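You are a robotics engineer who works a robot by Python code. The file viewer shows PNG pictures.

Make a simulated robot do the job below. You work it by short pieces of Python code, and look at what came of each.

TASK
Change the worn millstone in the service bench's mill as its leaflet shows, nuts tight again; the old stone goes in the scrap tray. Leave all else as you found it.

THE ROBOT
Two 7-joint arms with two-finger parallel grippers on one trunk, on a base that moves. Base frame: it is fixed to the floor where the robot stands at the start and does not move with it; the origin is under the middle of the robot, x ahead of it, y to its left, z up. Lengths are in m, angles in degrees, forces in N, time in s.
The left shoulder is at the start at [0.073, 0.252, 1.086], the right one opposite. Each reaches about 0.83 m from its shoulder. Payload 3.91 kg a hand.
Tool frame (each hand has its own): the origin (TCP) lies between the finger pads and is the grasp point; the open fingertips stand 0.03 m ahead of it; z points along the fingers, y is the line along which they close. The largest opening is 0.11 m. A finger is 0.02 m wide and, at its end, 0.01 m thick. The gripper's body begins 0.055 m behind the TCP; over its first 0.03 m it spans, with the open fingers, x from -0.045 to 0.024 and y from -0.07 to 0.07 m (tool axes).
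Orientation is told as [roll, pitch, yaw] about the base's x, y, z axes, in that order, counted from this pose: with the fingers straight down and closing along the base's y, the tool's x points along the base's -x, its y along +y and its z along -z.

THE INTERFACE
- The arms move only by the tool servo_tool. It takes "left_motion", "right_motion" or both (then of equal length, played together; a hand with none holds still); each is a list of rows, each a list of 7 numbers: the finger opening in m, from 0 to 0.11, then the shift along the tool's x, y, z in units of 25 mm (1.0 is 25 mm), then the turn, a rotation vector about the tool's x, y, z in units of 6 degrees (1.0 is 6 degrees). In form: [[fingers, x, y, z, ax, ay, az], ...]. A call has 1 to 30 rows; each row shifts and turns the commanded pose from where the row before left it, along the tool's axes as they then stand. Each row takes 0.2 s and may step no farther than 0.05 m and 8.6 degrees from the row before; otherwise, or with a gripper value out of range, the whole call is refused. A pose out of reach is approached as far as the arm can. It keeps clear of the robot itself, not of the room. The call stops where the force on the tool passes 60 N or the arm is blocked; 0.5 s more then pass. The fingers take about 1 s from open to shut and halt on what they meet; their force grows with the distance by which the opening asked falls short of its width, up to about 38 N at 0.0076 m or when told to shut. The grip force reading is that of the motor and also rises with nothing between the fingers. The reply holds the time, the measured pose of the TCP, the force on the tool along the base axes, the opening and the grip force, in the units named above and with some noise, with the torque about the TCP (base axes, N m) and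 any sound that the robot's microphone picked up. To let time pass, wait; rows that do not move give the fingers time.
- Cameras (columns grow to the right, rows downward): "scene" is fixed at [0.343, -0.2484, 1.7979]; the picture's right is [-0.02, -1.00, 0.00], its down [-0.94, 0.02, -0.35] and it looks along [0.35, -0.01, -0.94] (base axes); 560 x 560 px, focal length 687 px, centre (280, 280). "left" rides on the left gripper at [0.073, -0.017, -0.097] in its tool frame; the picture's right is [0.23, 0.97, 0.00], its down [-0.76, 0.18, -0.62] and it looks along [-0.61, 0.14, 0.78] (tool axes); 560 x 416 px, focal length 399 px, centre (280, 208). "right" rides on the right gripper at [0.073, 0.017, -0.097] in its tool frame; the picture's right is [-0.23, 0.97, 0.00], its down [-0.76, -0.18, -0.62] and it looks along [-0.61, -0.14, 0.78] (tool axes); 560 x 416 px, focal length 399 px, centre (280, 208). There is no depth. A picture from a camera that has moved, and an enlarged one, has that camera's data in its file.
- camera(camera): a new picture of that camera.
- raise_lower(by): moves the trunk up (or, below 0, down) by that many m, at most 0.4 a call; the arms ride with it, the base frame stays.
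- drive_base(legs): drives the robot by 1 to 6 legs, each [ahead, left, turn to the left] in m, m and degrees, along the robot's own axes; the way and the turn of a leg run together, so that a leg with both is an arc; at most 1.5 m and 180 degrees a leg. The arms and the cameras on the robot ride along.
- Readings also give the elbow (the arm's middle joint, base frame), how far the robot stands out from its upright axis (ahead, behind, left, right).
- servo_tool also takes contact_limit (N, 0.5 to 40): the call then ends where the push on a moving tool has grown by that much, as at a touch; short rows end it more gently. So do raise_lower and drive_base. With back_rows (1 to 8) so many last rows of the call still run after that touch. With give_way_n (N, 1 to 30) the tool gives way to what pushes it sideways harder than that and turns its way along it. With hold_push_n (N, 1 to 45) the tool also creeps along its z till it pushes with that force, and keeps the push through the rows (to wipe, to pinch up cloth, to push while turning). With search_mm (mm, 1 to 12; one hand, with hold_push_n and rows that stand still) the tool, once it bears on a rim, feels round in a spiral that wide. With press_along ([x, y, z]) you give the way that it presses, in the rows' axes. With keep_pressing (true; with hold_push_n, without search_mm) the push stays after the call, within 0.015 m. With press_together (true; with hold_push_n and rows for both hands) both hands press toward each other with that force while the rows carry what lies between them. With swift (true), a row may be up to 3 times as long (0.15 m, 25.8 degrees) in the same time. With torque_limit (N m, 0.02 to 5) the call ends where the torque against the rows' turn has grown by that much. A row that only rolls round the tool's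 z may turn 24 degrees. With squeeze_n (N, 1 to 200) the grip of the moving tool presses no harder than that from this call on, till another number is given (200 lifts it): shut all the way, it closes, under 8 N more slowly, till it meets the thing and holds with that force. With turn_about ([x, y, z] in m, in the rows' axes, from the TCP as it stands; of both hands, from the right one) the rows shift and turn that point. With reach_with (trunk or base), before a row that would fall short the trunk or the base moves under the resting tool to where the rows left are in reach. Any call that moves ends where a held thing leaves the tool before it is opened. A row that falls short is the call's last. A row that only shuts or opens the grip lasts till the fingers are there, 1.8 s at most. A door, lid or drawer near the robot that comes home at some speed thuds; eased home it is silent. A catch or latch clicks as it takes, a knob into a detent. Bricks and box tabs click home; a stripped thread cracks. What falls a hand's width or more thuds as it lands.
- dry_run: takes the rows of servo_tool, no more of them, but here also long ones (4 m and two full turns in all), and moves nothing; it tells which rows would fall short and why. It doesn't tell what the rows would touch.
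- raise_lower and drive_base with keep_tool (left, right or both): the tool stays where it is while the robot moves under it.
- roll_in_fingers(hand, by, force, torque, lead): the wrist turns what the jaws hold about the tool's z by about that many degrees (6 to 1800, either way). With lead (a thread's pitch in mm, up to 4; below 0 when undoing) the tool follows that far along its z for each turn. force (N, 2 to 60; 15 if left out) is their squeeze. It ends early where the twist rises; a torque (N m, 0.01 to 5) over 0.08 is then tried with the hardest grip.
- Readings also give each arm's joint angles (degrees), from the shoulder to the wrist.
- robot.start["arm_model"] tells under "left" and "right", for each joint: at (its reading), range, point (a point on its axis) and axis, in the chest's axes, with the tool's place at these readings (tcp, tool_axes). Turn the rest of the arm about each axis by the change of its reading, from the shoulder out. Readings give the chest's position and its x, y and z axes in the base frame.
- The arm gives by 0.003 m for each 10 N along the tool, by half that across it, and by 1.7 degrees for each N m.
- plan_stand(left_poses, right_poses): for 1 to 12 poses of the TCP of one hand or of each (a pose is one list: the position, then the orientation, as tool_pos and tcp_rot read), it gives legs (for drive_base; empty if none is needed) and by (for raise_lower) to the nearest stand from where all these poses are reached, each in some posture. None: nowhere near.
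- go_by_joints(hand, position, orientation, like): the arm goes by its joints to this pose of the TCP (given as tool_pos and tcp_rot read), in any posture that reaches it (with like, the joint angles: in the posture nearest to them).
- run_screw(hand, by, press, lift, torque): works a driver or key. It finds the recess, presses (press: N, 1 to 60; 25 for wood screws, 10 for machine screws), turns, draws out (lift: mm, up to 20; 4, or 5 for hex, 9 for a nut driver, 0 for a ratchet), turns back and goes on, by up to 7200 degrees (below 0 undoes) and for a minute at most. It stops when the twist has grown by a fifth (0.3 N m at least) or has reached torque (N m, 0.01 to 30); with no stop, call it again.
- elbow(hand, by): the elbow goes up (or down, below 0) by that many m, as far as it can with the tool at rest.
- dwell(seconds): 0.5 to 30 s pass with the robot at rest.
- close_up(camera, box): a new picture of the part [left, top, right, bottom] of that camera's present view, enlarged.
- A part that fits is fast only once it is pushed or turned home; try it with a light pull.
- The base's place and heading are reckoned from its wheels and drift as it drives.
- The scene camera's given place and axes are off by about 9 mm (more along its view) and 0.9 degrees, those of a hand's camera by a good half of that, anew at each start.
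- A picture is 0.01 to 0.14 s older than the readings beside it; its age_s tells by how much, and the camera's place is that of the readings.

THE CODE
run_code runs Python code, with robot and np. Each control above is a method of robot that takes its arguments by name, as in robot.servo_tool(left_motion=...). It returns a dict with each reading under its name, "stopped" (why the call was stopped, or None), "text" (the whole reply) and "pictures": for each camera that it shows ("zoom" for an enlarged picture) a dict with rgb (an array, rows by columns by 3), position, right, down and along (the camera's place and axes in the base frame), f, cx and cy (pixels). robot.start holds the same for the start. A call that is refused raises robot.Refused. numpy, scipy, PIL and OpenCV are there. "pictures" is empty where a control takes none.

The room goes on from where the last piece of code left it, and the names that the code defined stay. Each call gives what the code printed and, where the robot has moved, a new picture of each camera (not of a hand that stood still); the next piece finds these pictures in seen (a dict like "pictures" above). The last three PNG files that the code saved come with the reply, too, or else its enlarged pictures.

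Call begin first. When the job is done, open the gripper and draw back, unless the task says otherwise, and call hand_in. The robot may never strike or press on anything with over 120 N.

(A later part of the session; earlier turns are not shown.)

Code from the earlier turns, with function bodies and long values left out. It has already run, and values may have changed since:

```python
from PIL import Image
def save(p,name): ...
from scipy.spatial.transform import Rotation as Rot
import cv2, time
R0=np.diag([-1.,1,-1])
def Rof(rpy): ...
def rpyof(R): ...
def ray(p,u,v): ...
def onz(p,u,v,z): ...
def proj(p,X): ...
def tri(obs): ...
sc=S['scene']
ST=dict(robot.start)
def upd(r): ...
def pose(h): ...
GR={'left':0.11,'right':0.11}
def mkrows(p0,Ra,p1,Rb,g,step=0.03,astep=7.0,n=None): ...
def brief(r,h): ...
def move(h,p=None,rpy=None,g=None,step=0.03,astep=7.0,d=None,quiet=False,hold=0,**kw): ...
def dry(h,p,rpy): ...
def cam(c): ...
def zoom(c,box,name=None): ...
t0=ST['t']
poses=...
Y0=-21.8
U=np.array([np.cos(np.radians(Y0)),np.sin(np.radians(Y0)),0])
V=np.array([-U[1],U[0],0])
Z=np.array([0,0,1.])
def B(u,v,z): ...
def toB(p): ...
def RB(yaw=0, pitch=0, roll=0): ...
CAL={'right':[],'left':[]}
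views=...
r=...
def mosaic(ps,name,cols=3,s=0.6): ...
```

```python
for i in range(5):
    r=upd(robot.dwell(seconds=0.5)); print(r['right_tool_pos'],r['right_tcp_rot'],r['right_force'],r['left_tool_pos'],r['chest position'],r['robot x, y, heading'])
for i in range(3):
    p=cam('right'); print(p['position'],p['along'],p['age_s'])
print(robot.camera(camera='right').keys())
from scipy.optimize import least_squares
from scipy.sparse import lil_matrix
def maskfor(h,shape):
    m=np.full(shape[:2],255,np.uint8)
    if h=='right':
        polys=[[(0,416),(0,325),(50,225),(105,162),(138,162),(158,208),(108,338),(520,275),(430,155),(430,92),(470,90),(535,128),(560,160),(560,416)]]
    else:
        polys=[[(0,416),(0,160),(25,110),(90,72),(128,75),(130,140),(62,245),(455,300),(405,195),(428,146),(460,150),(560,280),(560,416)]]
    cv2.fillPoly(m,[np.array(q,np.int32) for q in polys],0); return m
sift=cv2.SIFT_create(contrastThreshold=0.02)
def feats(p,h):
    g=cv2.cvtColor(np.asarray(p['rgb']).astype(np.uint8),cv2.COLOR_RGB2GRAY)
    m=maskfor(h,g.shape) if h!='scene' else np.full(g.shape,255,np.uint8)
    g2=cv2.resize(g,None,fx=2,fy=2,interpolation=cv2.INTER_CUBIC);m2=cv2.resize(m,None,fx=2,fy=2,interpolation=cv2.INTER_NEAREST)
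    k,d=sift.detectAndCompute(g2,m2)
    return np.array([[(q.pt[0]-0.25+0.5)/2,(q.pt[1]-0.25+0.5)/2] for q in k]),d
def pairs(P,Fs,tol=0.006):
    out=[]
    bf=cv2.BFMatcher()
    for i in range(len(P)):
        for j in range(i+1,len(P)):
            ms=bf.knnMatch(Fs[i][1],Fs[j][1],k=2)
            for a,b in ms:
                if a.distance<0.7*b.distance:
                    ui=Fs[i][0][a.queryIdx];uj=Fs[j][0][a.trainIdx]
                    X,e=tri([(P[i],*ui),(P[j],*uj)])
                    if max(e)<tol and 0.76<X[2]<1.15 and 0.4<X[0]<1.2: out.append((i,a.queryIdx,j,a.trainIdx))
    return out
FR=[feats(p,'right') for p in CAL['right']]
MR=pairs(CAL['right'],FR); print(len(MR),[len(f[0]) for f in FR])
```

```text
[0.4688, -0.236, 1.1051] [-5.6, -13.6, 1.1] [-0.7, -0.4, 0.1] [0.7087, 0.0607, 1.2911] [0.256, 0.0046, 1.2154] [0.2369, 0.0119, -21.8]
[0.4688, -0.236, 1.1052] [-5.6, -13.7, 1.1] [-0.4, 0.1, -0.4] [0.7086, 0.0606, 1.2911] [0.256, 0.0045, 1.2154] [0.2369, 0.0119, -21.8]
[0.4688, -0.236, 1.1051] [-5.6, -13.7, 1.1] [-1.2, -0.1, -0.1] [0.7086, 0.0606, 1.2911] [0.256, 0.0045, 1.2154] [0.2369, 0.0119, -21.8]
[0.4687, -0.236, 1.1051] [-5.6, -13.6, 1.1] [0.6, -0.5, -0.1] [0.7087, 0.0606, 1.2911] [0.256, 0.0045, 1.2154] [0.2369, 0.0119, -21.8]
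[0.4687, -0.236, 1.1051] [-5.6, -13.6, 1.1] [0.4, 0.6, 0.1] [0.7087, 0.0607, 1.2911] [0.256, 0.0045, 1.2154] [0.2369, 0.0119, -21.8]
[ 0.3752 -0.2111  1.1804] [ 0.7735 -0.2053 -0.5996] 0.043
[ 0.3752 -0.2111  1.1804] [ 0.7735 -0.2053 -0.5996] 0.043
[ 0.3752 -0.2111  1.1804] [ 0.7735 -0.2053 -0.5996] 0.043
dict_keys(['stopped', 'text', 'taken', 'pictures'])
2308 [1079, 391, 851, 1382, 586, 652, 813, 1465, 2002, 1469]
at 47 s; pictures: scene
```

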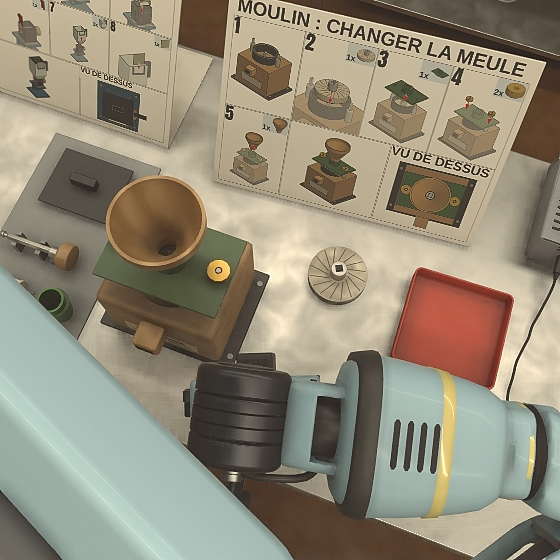

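```python
def camR(p):
    M=np.stack([p['right'],p['down'],p['along']],1).astype(float)
    u,s,vt=np.linalg.svd(M); return u@vt
def corr(p,x):
    R=camR(p); q=dict(p)
    q['position']=np.array(p['position'])+R@x[:3]
    R2=R@Rot.from_rotvec(x[3:6]).as_matrix()
    q['right'],q['down'],q['along']=R2[:,0],R2[:,1],R2[:,2]
    return q
def pairres(P,Fs,M):
    M=np.array(M)
    O=np.array([p['position'] for p in P]);Rs=np.array([camR(p) for p in P])
    def dirs(ii,kk):
        d=np.array([[(Fs[i][0][k][0]-P[i]['cx'])/P[i]['f'],(Fs[i][0][k][1]-P[i]['cy'])/P[i]['f'],1] for i,k in zip(ii,kk)])
        return d/np.linalg.norm(d,axis=1,keepdims=True)
    return M[:,0],dirs(M[:,0],M[:,1]),M[:,2],dirs(M[:,2],M[:,3]),O,Rs
def epi(O,Rs,I,da,J,db):
    a=np.einsum('nij,nj->ni',Rs[I],da);b=np.einsum('nij,nj->ni',Rs[J],db)
    n=np.cross(a,b);nn=np.linalg.norm(n,axis=1);w=O[J]-O[I]
    dist=np.einsum('ni,ni->n',w,n)/nn
    ta=np.einsum('ni,ni->n',np.cross(w,b),n)/nn**2;tb=np.einsum('ni,ni->n',np.cross(w,a),n)/nn**2
    return dist/np.sqrt(ta**2+tb**2)*399
def solve(P,Fs,M,groups,ng,pri):
    I,da,J,db,O,Rs=pairres(P,Fs,M);groups=np.array(groups);n=len(P)
    def f(x):
        xs=x[:6*ng].reshape(ng,6)[groups]+x[6*ng:].reshape(n,6)
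        O2=O+np.einsum('nij,nj->ni',Rs,xs[:,:3]);R2=Rs@Rot.from_rotvec(xs[:,3:]).as_matrix()
        e=epi(O2,R2,I,da,J,db)/0.5
        e=np.sign(e)*np.sqrt(2*np.log1p(e*e/2))*0.5
        return np.concatenate([e,x[:6*ng]/np.array(pri),x[6*ng:]/np.tile([0.0003]*3+[0.0007]*3,n)])
    s=least_squares(f,np.zeros(6*ng+6*n),x_scale=0.005)
    cov=np.linalg.inv(s.jac.T@s.jac)
    xs=s.x[:6*ng].reshape(ng,6)[groups]+s.x[6*ng:].reshape(n,6)
    O2=O+np.einsum('nij,nj->ni',Rs,xs[:,:3]);R2=Rs@Rot.from_rotvec(xs[:,3:]).as_matrix()
    print('med err before',np.median(abs(epi(O,Rs,I,da,J,db))),'after',np.median(abs(epi(O2,R2,I,da,J,db))))
    print('sol',s.x[:6*ng].reshape(ng,6));print('sd',np.sqrt(np.diag(cov))[:6*ng].reshape(ng,6))
    print('per view rms',np.sqrt((s.x[6*ng:].reshape(n,6)**2).mean(0)))
    return s.x[:6*ng].reshape(ng,6)
XR=solve(CAL['right'],FR,MR,[0]*10,1,[0.004]*3+[0.008]*3)[0]
```

```text
med err before 0.7284953050984395 after 0.20373008026167147
sol [[-0.0008 -0.0046  0.0036 -0.001  -0.0017  0.0082]]
sd [[0.0007 0.0012 0.0015 0.0013 0.002  0.0025]]
per view rms [0.0002 0.0005 0.0002 0.0013 0.0004 0.0002]
at 47 s; pictures: none, as the robot has not moved
```

```python
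move('right',B(0.58,-0.22,1.12),RB(0),quiet=True)
views=[((0.58,0.22,1.22),0,0,0),((0.56,0.16,1.18),0,0,0),((0.54,0.27,1.15),-25,-10,0),((0.62,0.30,1.16),-45,0,0),((0.60,0.12,1.19),30,0,0),((0.68,0.06,1.20),75,0,0),((0.56,0.10,1.22),20,-20,0),((0.52,0.20,1.12),-10,-20,0),((0.55,0.30,1.10),-35,-15,-15)]
for (p,y,pi,ro) in views:
    r=move('left',B(*p),RB(y,pi,ro),quiet=True,hold=2)
    print(toB(pose('left')[0]),r['left_tcp_rot'],r['left_joint angles'],r['stopped'])
    if r['stopped']: break
    CAL['left'].append(cam('left'))
mosaic(CAL['left'],'a.png')
```

```text
[0.5813 0.2196 1.2211] [0.0, 0.0, -21.6] [139.3, 34.3, -91.7, 112.8, -59.2, 94.8, -100.5] None
[0.5591 0.1599 1.1789] [0.0, 0.1, -22.1] [135.9, 25.4, -92.2, 115.6, -62.2, 88.1, -91.2] None
[0.5381 0.2674 1.1522] [4.1, -8.8, -47.0] [134.2, 47.2, -91.7, 136.5, -73.8, 89.1, -116.1] None
[0.6216 0.3006 1.157 ] [0.2, 0.0, -66.8] [129.0, 46.8, -92.8, 114.9, -71.1, 95.6, -156.4] None
[0.6    0.1233 1.1873] [-0.5, -0.1, 8.0] [137.8, 18.0, -97.0, 103.2, -61.0, 86.1, -67.7] None
[0.6808 0.0597 1.2045] [0.0, -0.1, 53.4] [140.7, 1.8, -104.5, 73.7, -54.9, 88.1, -37.9] None
[0.5602 0.1005 1.2196] [-6.9, -18.8, -1.0] [150.5, 14.7, -95.3, 115.3, -69.4, 81.5, -62.4] None
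[0.5199 0.2002 1.1186] [3.6, -19.5, -32.2] [142.9, 29.8, -102.7, 141.9, -84.9, 76.4, -79.9] None
[0.5268 0.2205 1.1159] [2.1, -19.3, -37.2] [141.4, 37.1, -103.3, 143.8, -86.8, 75.0, -89.6] None
at 65 s; pictures: scene, right, left, a.png
```

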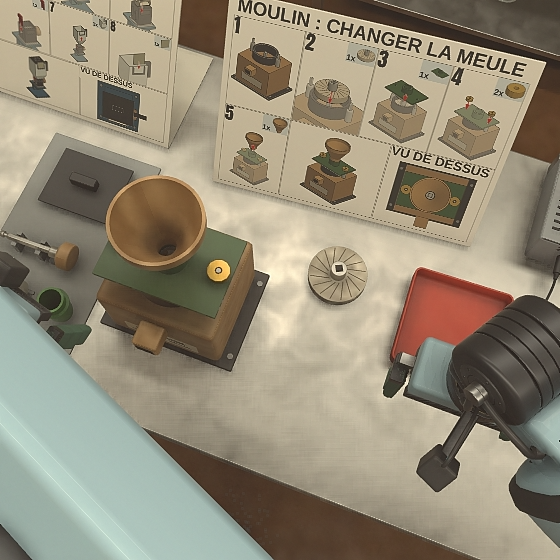

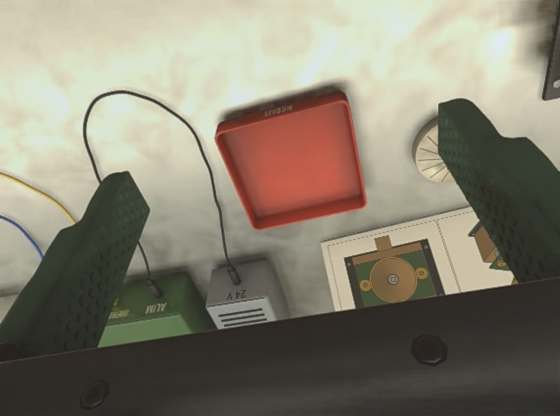

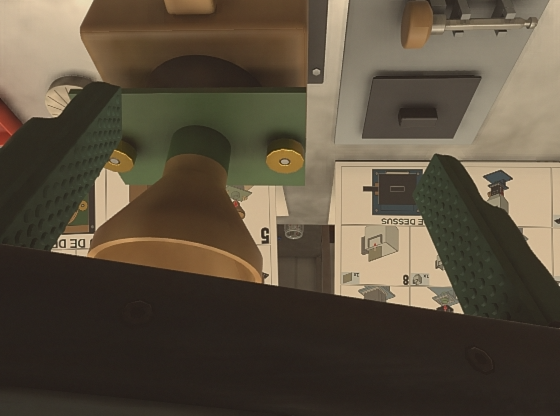

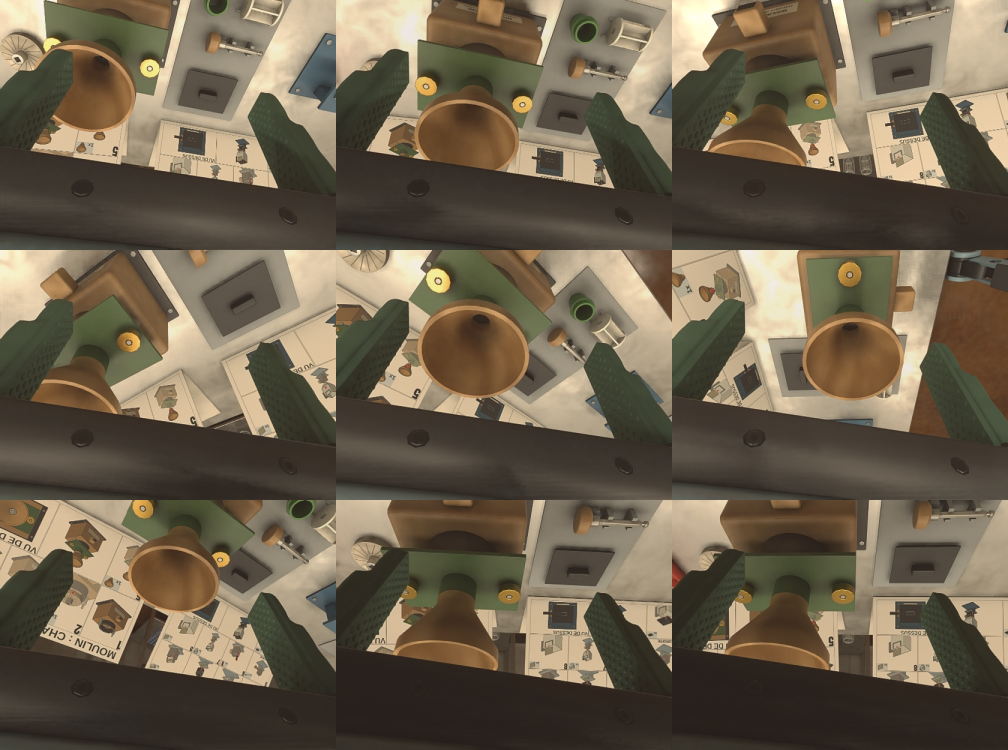

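```python
print(r['text'])
FL=[feats(p,'left') for p in CAL['left']]
P=CAL['right']+CAL['left']+[sc]
Fs=FR+FL+[feats(sc,'scene')]
M=pairs(P,Fs,0.01); print(len(M))
XX=solve(P,Fs,M,[0]*10+[1]*9+[2],3,[0.004]*3+[0.008]*3+[0.004]*3+[0.008]*3+[0.015]*3+[0.02]*3)
```

```text
t: 65.4
left_tool_pos: [0.571, 0.0091, 1.1159]
left_tcp_rot: [2.1, -19.3, -37.2]
left_force: [0.2, 0.0, -0.1]
left_ft_torque: [0.02, -0.01, 0.0]
left_width: 0.1099
left_gripper_force: 0.1
left_joint angles: [141.4, 37.1, -103.3, 143.8, -86.8, 75.0, -89.6]
left_elbow: [0.6494, 0.3099, 1.3711]
left hand out of reach, approached as far as the arm can: row 2 (row 2: joint 4 at its end (1 is at the shoulder); short by 0.022 m and 6.0 degrees)
right_tool_pos: [0.4577, -0.4188, 1.1229]
right_tcp_rot: [-0.1, -0.3, -21.9]
right_force: [-0.2, 0.8, -0.8]
right_ft_torque: [-0.01, 0.03, 0.03]
right_width: 0.1101
right_gripper_force: 0.0
right_joint angles: [115.2, 69.8, -80.5, 125.7, -77.8, 102.1, -122.6]
right_elbow: [0.1945, -0.5679, 1.2406]
left joints allow a turn about the tool's z of: [80.0, -260.0]
trunk travel left (down, up): [-0.469, 0.045]
robot x, y, heading: [0.2369, 0.0119, -21.8]
stands out: [0.414, 0.28, 0.499, 0.623]
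chest position: [0.2542, 0.0056, 1.2215]
chest axes: [[0.8885, -0.3535, -0.2928], [0.3695, 0.9292, -0.0004], [0.2722, -0.1078, 0.9562]]
5848
med err before 0.84673490311754 after 0.17823151998977715
sol [[-0.0017 -0.0053  0.0007 -0.0014  0.0019  0.0082]
 [-0.0003  0.0003  0.0005 -0.0011 -0.0005  0.003 ]
 [-0.0039  0.0056  0.0098 -0.0074  0.0058 -0.003 ]]
sd [[0.0005 0.0008 0.0008 0.0011 0.0013 0.0013]
 [0.0006 0.0009 0.0009 0.0013 0.0013 0.0012]
 [0.0031 0.0048 0.002  0.0047 0.003  0.0017]]
per view rms [0.0002 0.0004 0.0001 0.0012 0.0007 0.0002]
at 65 s; pictures: none, as the robot has not moved
```

```python
XC={'right':XX[0],'left':XX[1],'scene':XX[2]}
def C(p,h): return corr(p,XC[h])
Lc=[C(p,'left') for p in CAL['left']];Rc=[C(p,'right') for p in CAL['right']];Sc=C(sc,'scene')
def crop(p,box,s=4):
    l,t,r_,b=[int(x) for x in box]
    im=np.asarray(p['rgb']).astype(np.uint8)
    Mx=np.array([[s,0,(-l+0.5)*s-0.5],[0,s,(-t+0.5)*s-0.5]],float)
    im=cv2.warpAffine(im,Mx,(int((r_-l)*s),int((b-t)*s)),flags=cv2.INTER_CUBIC)
    q=dict(p);q['rgb']=im;q['f']=p['f']*s;q['cx']=(p['cx']-l)*s;q['cy']=(p['cy']-t)*s
    return q
def around(p,X,half=0.03,size=280):
    u,v=proj(p,X);d=(np.array(X)-p['position'])@p['along'];hp=max(4,int(round(half*p['f']/d)))
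    return crop(p,[round(u)-hp,round(v)-hp,round(u)+hp,round(v)+hp],size/(2*hp))
def circ(c,r,n=72,R=None):
    a=np.linspace(0,2*np.pi,n,endpoint=False);q=np.stack([r*np.cos(a),r*np.sin(a),0*a],1)
    return np.array(c)+(q if R is None else q@R.T)
def draw(p,sets,col=(0,255,255)):
    im=np.ascontiguousarray(np.asarray(p['rgb']).astype(np.uint8)).copy()
    cols=[(0,255,255),(255,0,255),(255,0,0),(0,0,255),(0,255,0),(255,255,255)]
    for k,s in enumerate(sets):
        for X in np.atleast_2d(s):
            u,v=proj(p,X)
            if abs(u)<5000 and abs(v)<5000: cv2.circle(im,(int(round((u-0.5)*16)),int(round((v-0.5)*16))),14,cols[k%6],-1,cv2.LINE_AA,4)
    q=dict(p);q['rgb']=im;return q
def grid(ps,name,cols=3):
    h=max(p['rgb'].shape[0] for p in ps);w=max(p['rgb'].shape[1] for p in ps)
    ims=[]
    for p in ps:
        a=np.zeros((h,w,3),np.uint8);a[:p['rgb'].shape[0],:p['rgb'].shape[1]]=p['rgb'];ims.append(a)
    while len(ims)%cols: ims.append(np.zeros_like(ims[0]))
    Image.fromarray(np.vstack([np.hstack(ims[i:i+cols]) for i in range(0,len(ims),cols)])).save(name)
NR=tri([(Lc[1],426/0.6-560,86/0.6),(Lc[4],438/0.6-560,281/0.6-416),(Lc[5],850/0.6-1120,274/0.6-416),(Rc[9],407,217)]);print(NR,toB(NR[0]))
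NL=tri([(Lc[1],522/0.6-560,104/0.6),(Lc[3],128/0.6,342/0.6-416),(Lc[8],285,161),(Lc[0],150/0.6,68/0.6)]);print(NL,toB(NL[0]))
NR=NR[0];NL=NL[0]
grid([draw(around(p,NR,0.025),[NR]) for p in(Lc[1],Lc[4],Lc[5],Rc[9],Rc[8],Rc[7])]+[draw(around(p,NL,0.025),[NL]) for p in(Lc[0],Lc[1],Lc[2],Lc[3],Lc[7],Lc[8])],'a.png',3)
MC=(NR+NL)/2
hs=[circ([MC[0],MC[1],1.08],0.0575),circ([MC[0],MC[1],0.997],0.023)]
grid([draw(p,hs) for p in(Lc[1],Lc[3],Lc[4],Lc[8])],'b.png',2)
```

```text
(array([ 0.6503, -0.1791,  0.9838]), [0.0006, 0.0012, 0.001, 0.0006]) [0.6703 0.0752 0.9838]
(array([ 0.6981, -0.0513,  0.9874]), [0.0005, 0.0007, 0.0014, 0.0009]) [0.6673 0.2117 0.9874]
at 65 s; pictures: a.png, b.png
```

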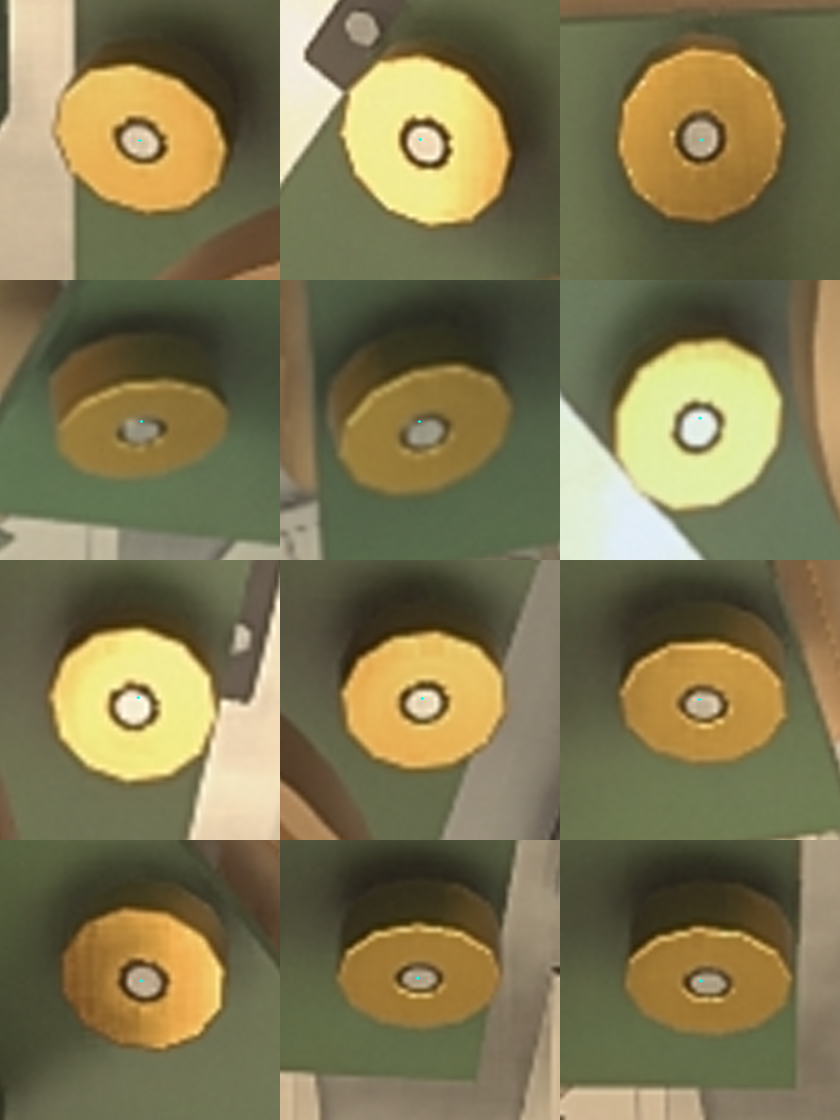

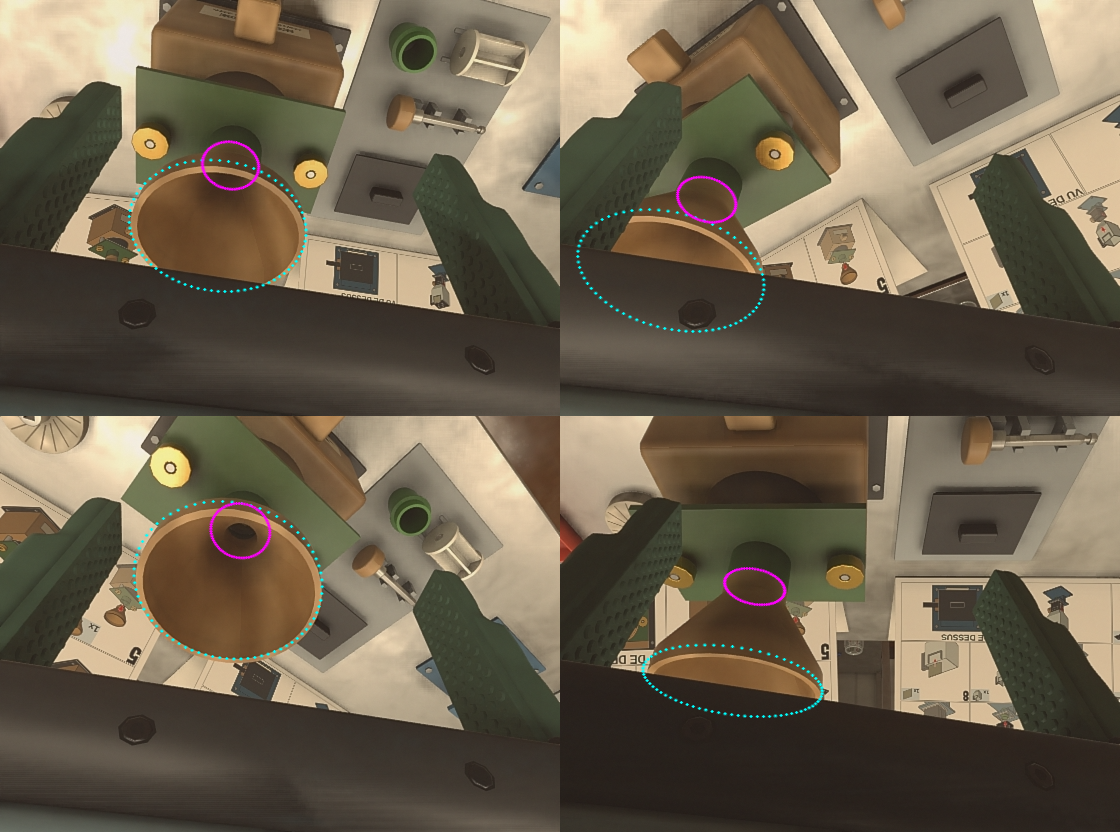

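```python
def studpx(p,X):
    q=around(p,X,0.008,160);im=q['rgb'].astype(float)
    b=im[:,:,2]; yy,xx=np.mgrid[:160,:160]
    c=b[(xx-80)**2+(yy-80)**2<20**2]; th=np.percentile(c,70)*0.72
    n,lab=cv2.connectedComponents((b>th).astype(np.uint8))
    cand=lab[60:100,60:100];k=np.bincount(cand[cand>0]).argmax();m=lab==k
    return q,xx[m].mean()+0.5,yy[m].mean()+0.5,m.sum()
for nm,X,ps in(('NR',NR,(Lc[1],Lc[4],Lc[5],Rc[9],Rc[8],Rc[7],Sc)),('NL',NL,(Lc[0],Lc[1],Lc[2],Lc[3],Lc[7],Lc[8]))):
    o=[studpx(p,X) for p in ps];print([a[3] for a in o])
    res=tri([a[:3] for a in o if a[3]<4500]);print(nm,res,toB(res[0]));globals()[nm]=res[0]
MC=(NR+NL)/2;print(MC,toB(MC),np.linalg.norm(NR-NL))
def cc(z,r): return circ([MC[0],MC[1],z],r,48)
hs=[cc(1.083,0.056),cc(1.083,0.0525),cc(1.073,0.056),cc(0.997,0.022),cc(0.973,0.022)]
grid([draw(around(p,[MC[0],MC[1],1.04],0.08,520),hs) for p in(Lc[1],Lc[3],Lc[4],Lc[8])],'b.png',2)
```

```text
[np.int64(2279), np.int64(2836), np.int64(3325), np.int64(2210), np.int64(3119), np.int64(2671), np.int64(2573)]
NR (array([ 0.6502, -0.1791,  0.9858]), [0.0009, 0.0013, 0.0008, 0.0005, 0.0011, 0.0012, 0.0007]) [0.6702 0.0752 0.9858]
[np.int64(2466), np.int64(2282), np.int64(1791), np.int64(2559), np.int64(1542), np.int64(1651)]
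NL (array([ 0.6994, -0.0514,  0.9872]), [0.0012, 0.0003, 0.0003, 0.0007, 0.0004, 0.0009]) [0.6685 0.212  0.9872]
[ 0.6748 -0.1152  0.9865] [0.6693 0.1436 0.9865] 0.1368708374172242
at 65 s; pictures: b.png
```

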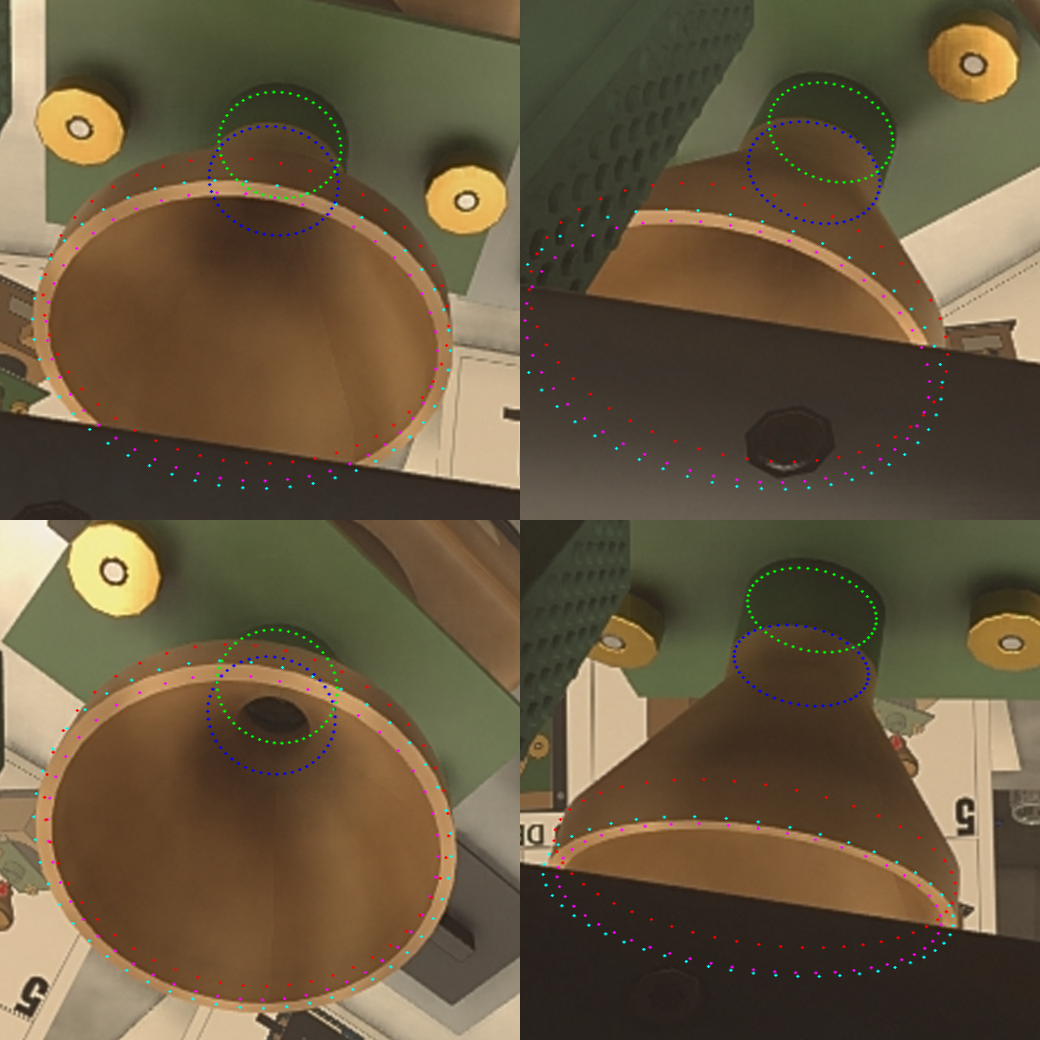

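```python
def brief(r,h):
    print(h,'t',r.get('t'),'B',toB(np.array(r[h+'_tool_pos'])),'rot',r[h+'_tcp_rot'],'F',r[h+'_force'],'T',r[h+'_ft_torque'],'w',r[h+'_width'],'gf',r[h+'_gripper_force'],'stopped:',r['stopped'])
    for l in r['text'].split('\n'):
        k=l.split(':')[0]
        if k not in r and l.strip(): print('   |',l)
_move=move
def move(h,*a,quiet=False,**k):
    r=_move(h,*a,quiet=True,**k)
    if (not quiet and not r['stopped']) or 'out of reach' in r['text']: brief(r,h)
    return r
def fine(h,p,R,tol=0.0004,it=3,quiet=False,**k):
    r=move(h,p,R,quiet=True,hold=1,**k)
    for i in range(it):
        if r['stopped']: break
        p0,Ra=pose(h)
        if np.linalg.norm(p0-p)<tol and np.degrees(Rot.from_matrix(Ra.T@R).magnitude())<0.25: break
        r=move(h,p,R,quiet=True,hold=1)
    if not quiet: brief(r,h)
    return r
def grip(h,g,**k):
    GR[h]=g
    r=upd(robot.servo_tool(**{h+'_motion':[[g,0,0,0,0,0,0]]*3},**k)); brief(r,h); return r
mb=toB(MC)
move('left',B(0.58,0.22,1.18),RB(0),quiet=True)
r=fine('left',B(mb[0],mb[1]+0.0535,1.135),RB(0),g=0.036)
p=C(cam('left'),'left')
save(draw(p,[cc(1.0835,0.056),cc(1.0835,0.052)]),'a.png')
```

```text
left t 69.8 B [0.6693 0.1981 1.1361] rot [0.2, -0.1, -21.9] F [0.0, -0.7, 0.1] T [0.0, -0.02, 0.0] w 0.0361 gf 0.0 stopped: None
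at 70 s; pictures: scene, left, a.png
```

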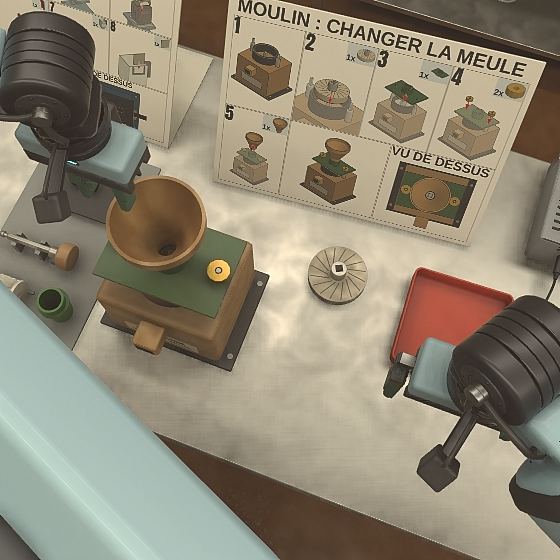

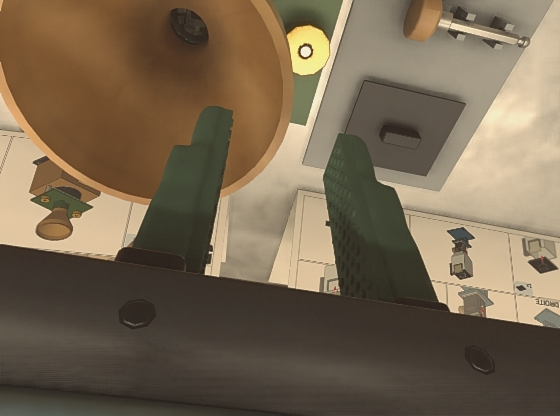

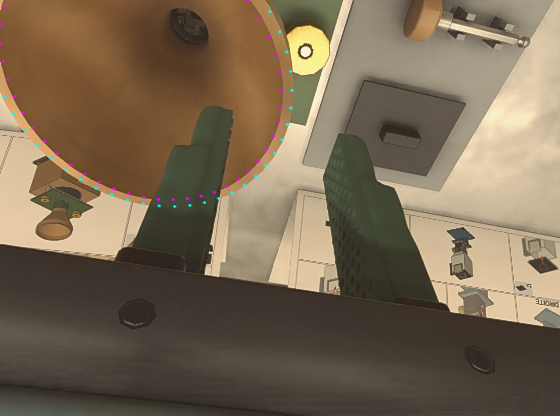

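```python
def tips(h,zt=0.03):
    p0,R=pose(h);w=ST[h+'_width']
    return np.array([p0+R@np.array([x,s*w/2,zt]) for x in(-0.01,0,0.01) for s in(-1,1)])
r=move('left',B(mb[0],mb[1]+0.0535,1.1005),RB(0),step=0.01,contact_limit=4)
r=fine('left',B(mb[0],mb[1]+0.0535,1.1005),RB(0))
p=C(cam('left'),'left')
save(draw(crop(p,[120,40,440,280],2.5),[cc(1.0835,0.056),cc(1.0835,0.052),tips('left')]),'a.png')
```

```text
left t 71.6 B [0.6688 0.1957 1.0994] rot [-0.1, 0.1, -21.8] F [0.4, -0.2, -0.3] T [-0.03, -0.03, 0.04] w 0.0361 gf 0.0 stopped: None
left t 73.7 B [0.6692 0.1985 1.1013] rot [-0.2, 0.0, -21.7] F [0.5, 0.5, -1.0] T [0.0, 0.0, -0.01] w 0.0361 gf 0.0 stopped: None
at 74 s; pictures: scene, left, a.png
```

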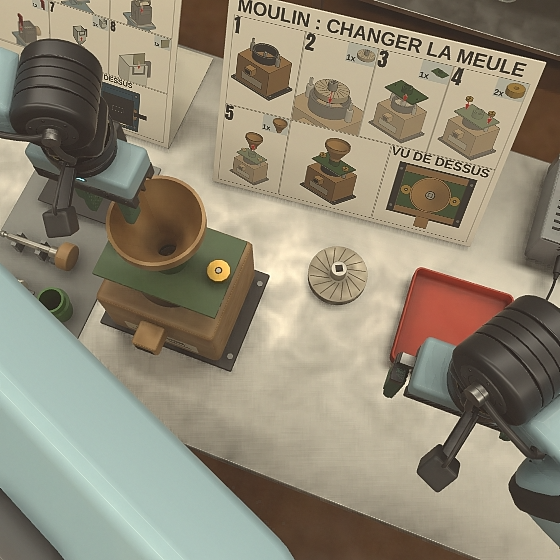

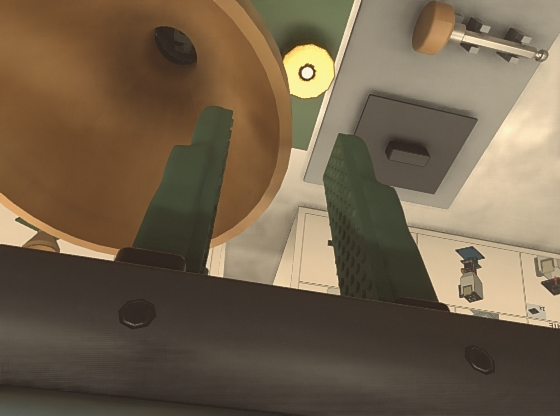

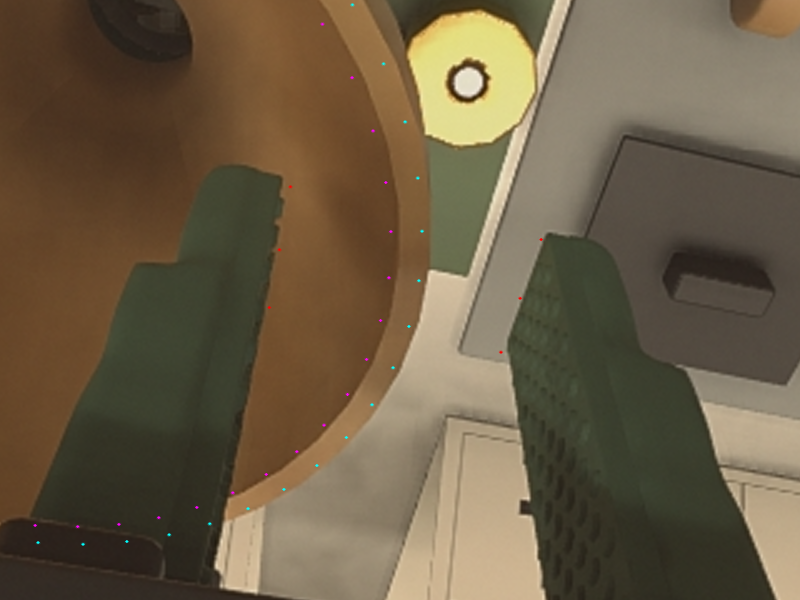

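```python
r=grip('left',0.016)
r=grip('left',0.0,squeeze_n=25)
r=upd(robot.dwell(seconds=0.6));brief(r,'left')
HP=pose('left')
p=C(cam('left'),'left')
save(draw(crop(p,[0,0,440,280],2),[cc(1.0835,0.056),cc(1.0835,0.052),tips('left')]),'a.png')
```

```text
left t 74.7 B [0.669  0.1978 1.1018] rot [-0.2, 0.0, -21.7] F [-0.7, 0.6, 0.0] T [0.02, 0.02, 0.0] w 0.0159 gf 0.1 stopped: None
left t 75.9 B [0.6688 0.1976 1.1018] rot [-0.1, -0.3, -21.5] F [-0.5, -0.6, 1.2] T [-0.04, -0.01, 0.23] w 0.0061 gf 22.4 stopped: None
left t 76.5 B [0.6688 0.1976 1.1018] rot [-0.1, -0.3, -21.6] F [-0.1, 0.5, -0.2] T [0.04, -0.02, 0.27] w 0.0061 gf 22.6 stopped: None
at 77 s; pictures: scene, left, a.png
```

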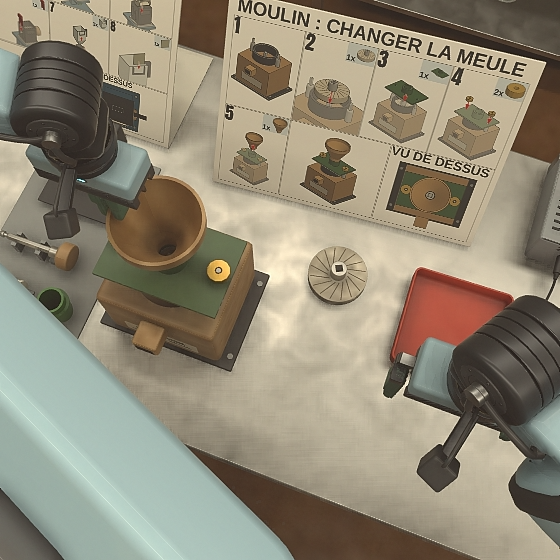

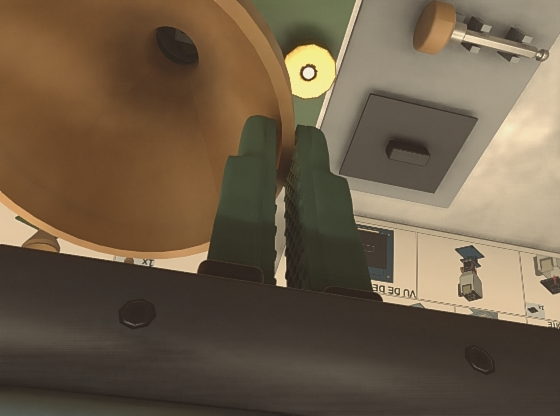

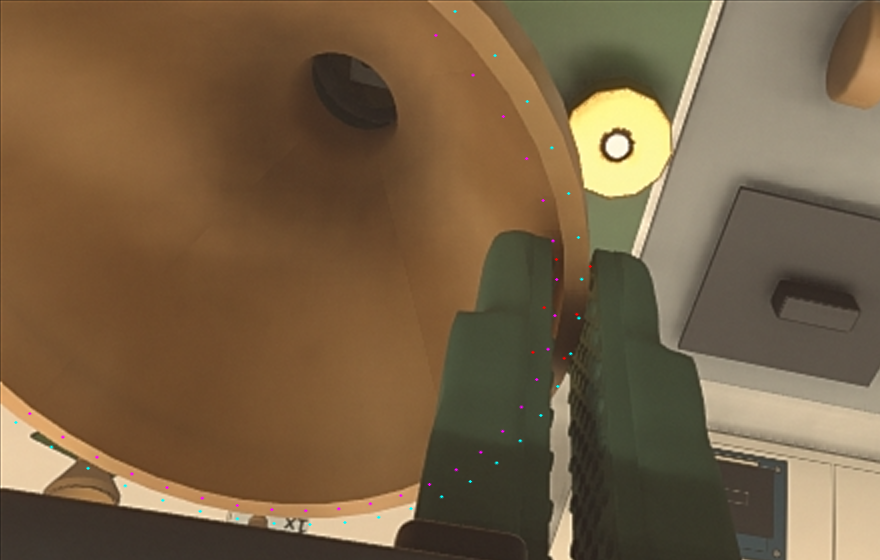

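```python
HOPIN=p
for i in range(3):
    r=move('left',d=[0,0,0.004],step=0.002,contact_limit=12,hold=2)
    if r['stopped']: break
p=C(cam('left'),'left')
dz=pose('left')[0]-HP[0]
save(draw(crop(p,[0,0,440,280],2),[cc(1.0835,0.056)+dz,cc(1.0835,0.052)+dz,tips('left')]),'a.png')
```

```text
left t 77.5 B [0.6682 0.1976 1.105 ] rot [-0.1, -0.3, -22.0] F [-0.4, 0.3, -0.8] T [0.06, 0.01, -0.01] w 0.0061 gf 22.6 stopped: None
left t 78.5 B [0.6678 0.1986 1.1081] rot [-0.2, -0.6, -21.7] F [0.6, -2.0, -0.7] T [-0.11, -0.14, 0.08] w 0.0061 gf 22.9 stopped: None
left t 79.5 B [0.6685 0.1975 1.1131] rot [-0.1, -0.3, -21.9] F [-0.8, 0.3, -1.2] T [0.04, -0.04, 0.02] w 0.0061 gf 22.8 stopped: None
at 80 s; pictures: scene, left, a.png
```

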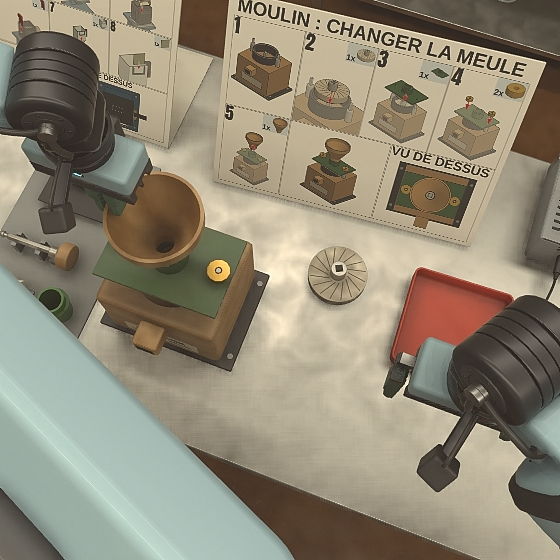

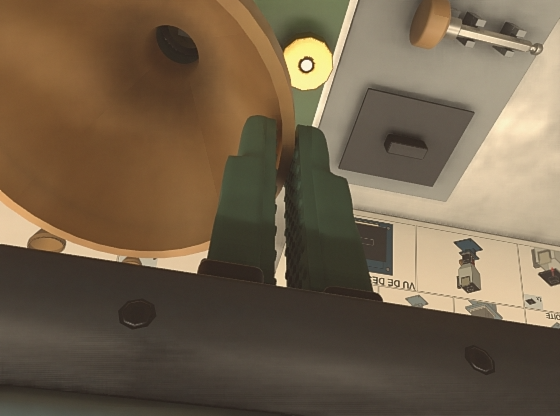

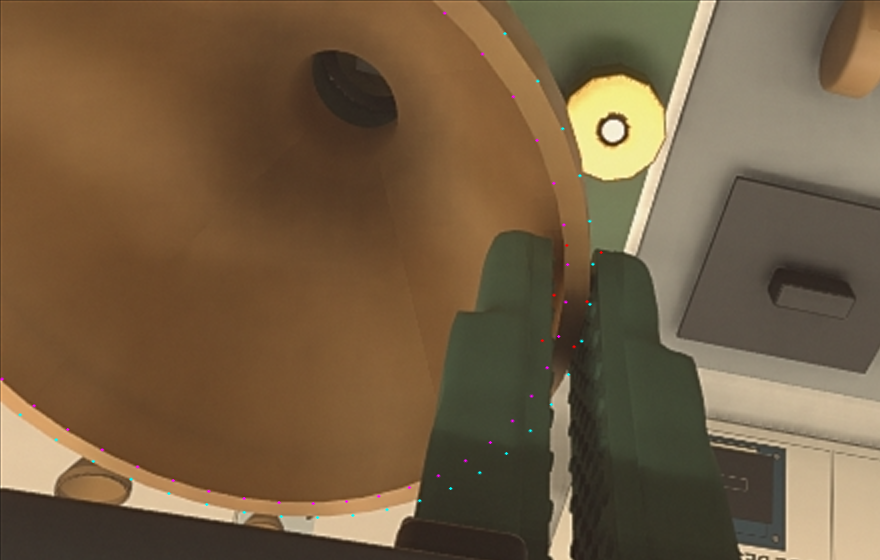

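```python
r=move('left',B(0.6688,0.1976,1.155),HP[1],step=0.004,contact_limit=10,hold=2)
for i in range(4):
    r=upd(robot.dwell(seconds=0.5));print(toB(pose('left')[0]),r['left_tcp_rot'],r['left_force'],r['left_ft_torque'],r['left_width'])
HOPOUT=C(cam('left'),'left')
r=move('right',B(0.58,-0.05,1.06),RB(40,0,20))
r=upd(robot.dwell(seconds=0.5))
```

```text
left t 82.3 B [0.6691 0.1989 1.1545] rot [0.0, -0.2, -21.5] F [0.2, 0.1, -0.7] T [0.03, -0.01, -0.03] w 0.0061 gf 23.0 stopped: None
[0.669  0.1989 1.1544] [0.0, -0.2, -21.5] [1.4, 0.0, -0.4] [0.04, -0.03, 0.03] 0.0061
[0.669  0.1989 1.1544] [0.0, -0.2, -21.5] [0.1, -0.4, -0.9] [0.04, -0.02, 0.01] 0.0061
[0.669  0.199  1.1544] [0.0, -0.2, -21.5] [0.4, 0.0, -0.9] [0.09, 0.0, -0.03] 0.0061
[0.669  0.199  1.1544] [0.0, -0.2, -21.5] [0.0, 1.1, -0.9] [0.03, 0.01, -0.01] 0.0061
right t 86.3 B [ 0.5788 -0.0486  1.0611] rot [15.7, -12.5, 16.6] F [-0.2, 0.5, -0.6] T [0.0, 0.01, -0.02] w 0.1101 gf 0.1 stopped: None
at 87 s; pictures: scene, right, left
```

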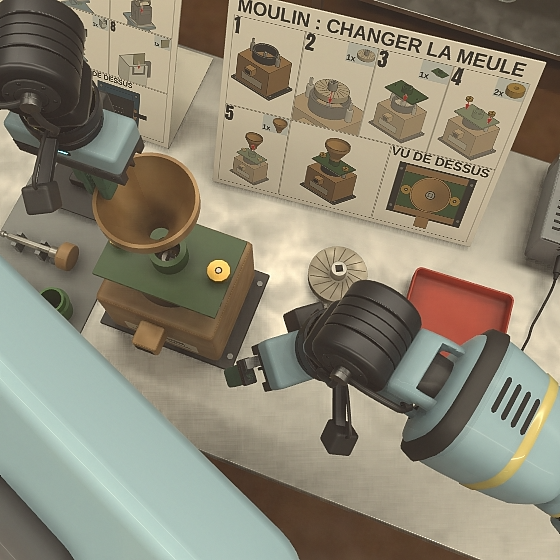

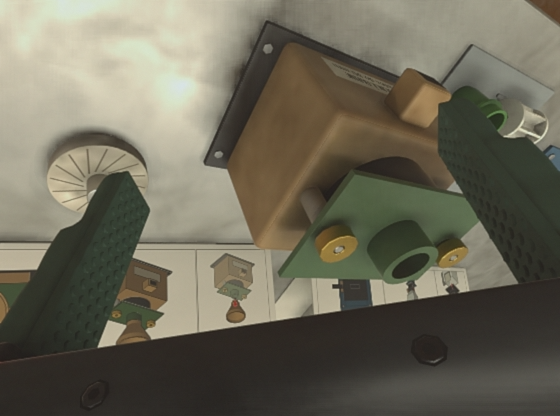

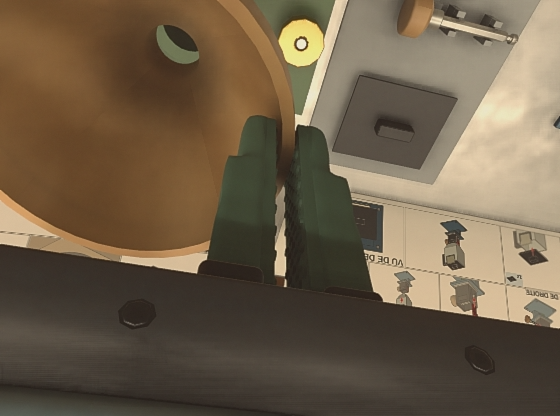

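```python
move('left',B(0.669,0.199,1.21),RB(0),step=0.015,quiet=True)
r=move('left',B(0.64,0.50,1.23),RB(0),step=0.02)
def look(h):
    upd(robot.dwell(seconds=0.5)); raw=cam(h); p=C(raw,h); p['tool']=pose(h); p['raw']=raw; return p
MV=[]
for (p,y,pi,ro) in [((0.58,0.06,1.09),10,0,0),((0.60,0.13,1.08),0,0,0),((0.66,0.05,1.08),50,0,0),((0.62,0.16,1.10),-25,0,0),((0.66,0.20,1.10),-70,0,0)]:
    r=move('right',B(*p),RB(y,pi,ro))
    if r['stopped']: break
    MV.append(look('right'))
grid([draw(p,[NR,NL]) for p in MV],'a.png',2)
```

```text
left t 91.8 B [0.6392 0.4994 1.2309] rot [0.1, 0.0, -21.8] F [-0.2, 0.4, -1.3] T [0.03, -0.03, 0.02] w 0.0061 gf 22.8 stopped: None
right t 93.5 B [0.5809 0.0575 1.0872] rot [-0.1, -0.1, -12.2] F [0.4, -0.4, 0.4] T [-0.03, 0.0, -0.03] w 0.1101 gf 0.1 stopped: None
right t 95.1 B [0.5998 0.1322 1.0819] rot [-0.2, 0.3, -21.5] F [-0.8, 1.8, 0.0] T [-0.01, 0.0, 0.0] w 0.1101 gf 0.1 stopped: None
right t 97.6 B [0.6593 0.0494 1.0785] rot [0.1, -0.3, 28.3] F [0.1, 0.0, 1.4] T [-0.01, 0.01, 0.01] w 0.1101 gf 0.0 stopped: None
right t 100.7 B [0.6204 0.1591 1.1011] rot [-0.2, 0.1, -46.9] F [-0.4, 0.6, 0.2] T [-0.01, -0.02, 0.02] w 0.1101 gf 0.0 stopped: None
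right t 102.9 B [0.6612 0.2    1.0982] rot [0.3, -0.3, -91.8] F [0.0, 1.4, -0.8] T [-0.02, 0.03, 0.02] w 0.1101 gf 0.1 stopped: None
at 103 s; pictures: scene, right, left, a.png
```

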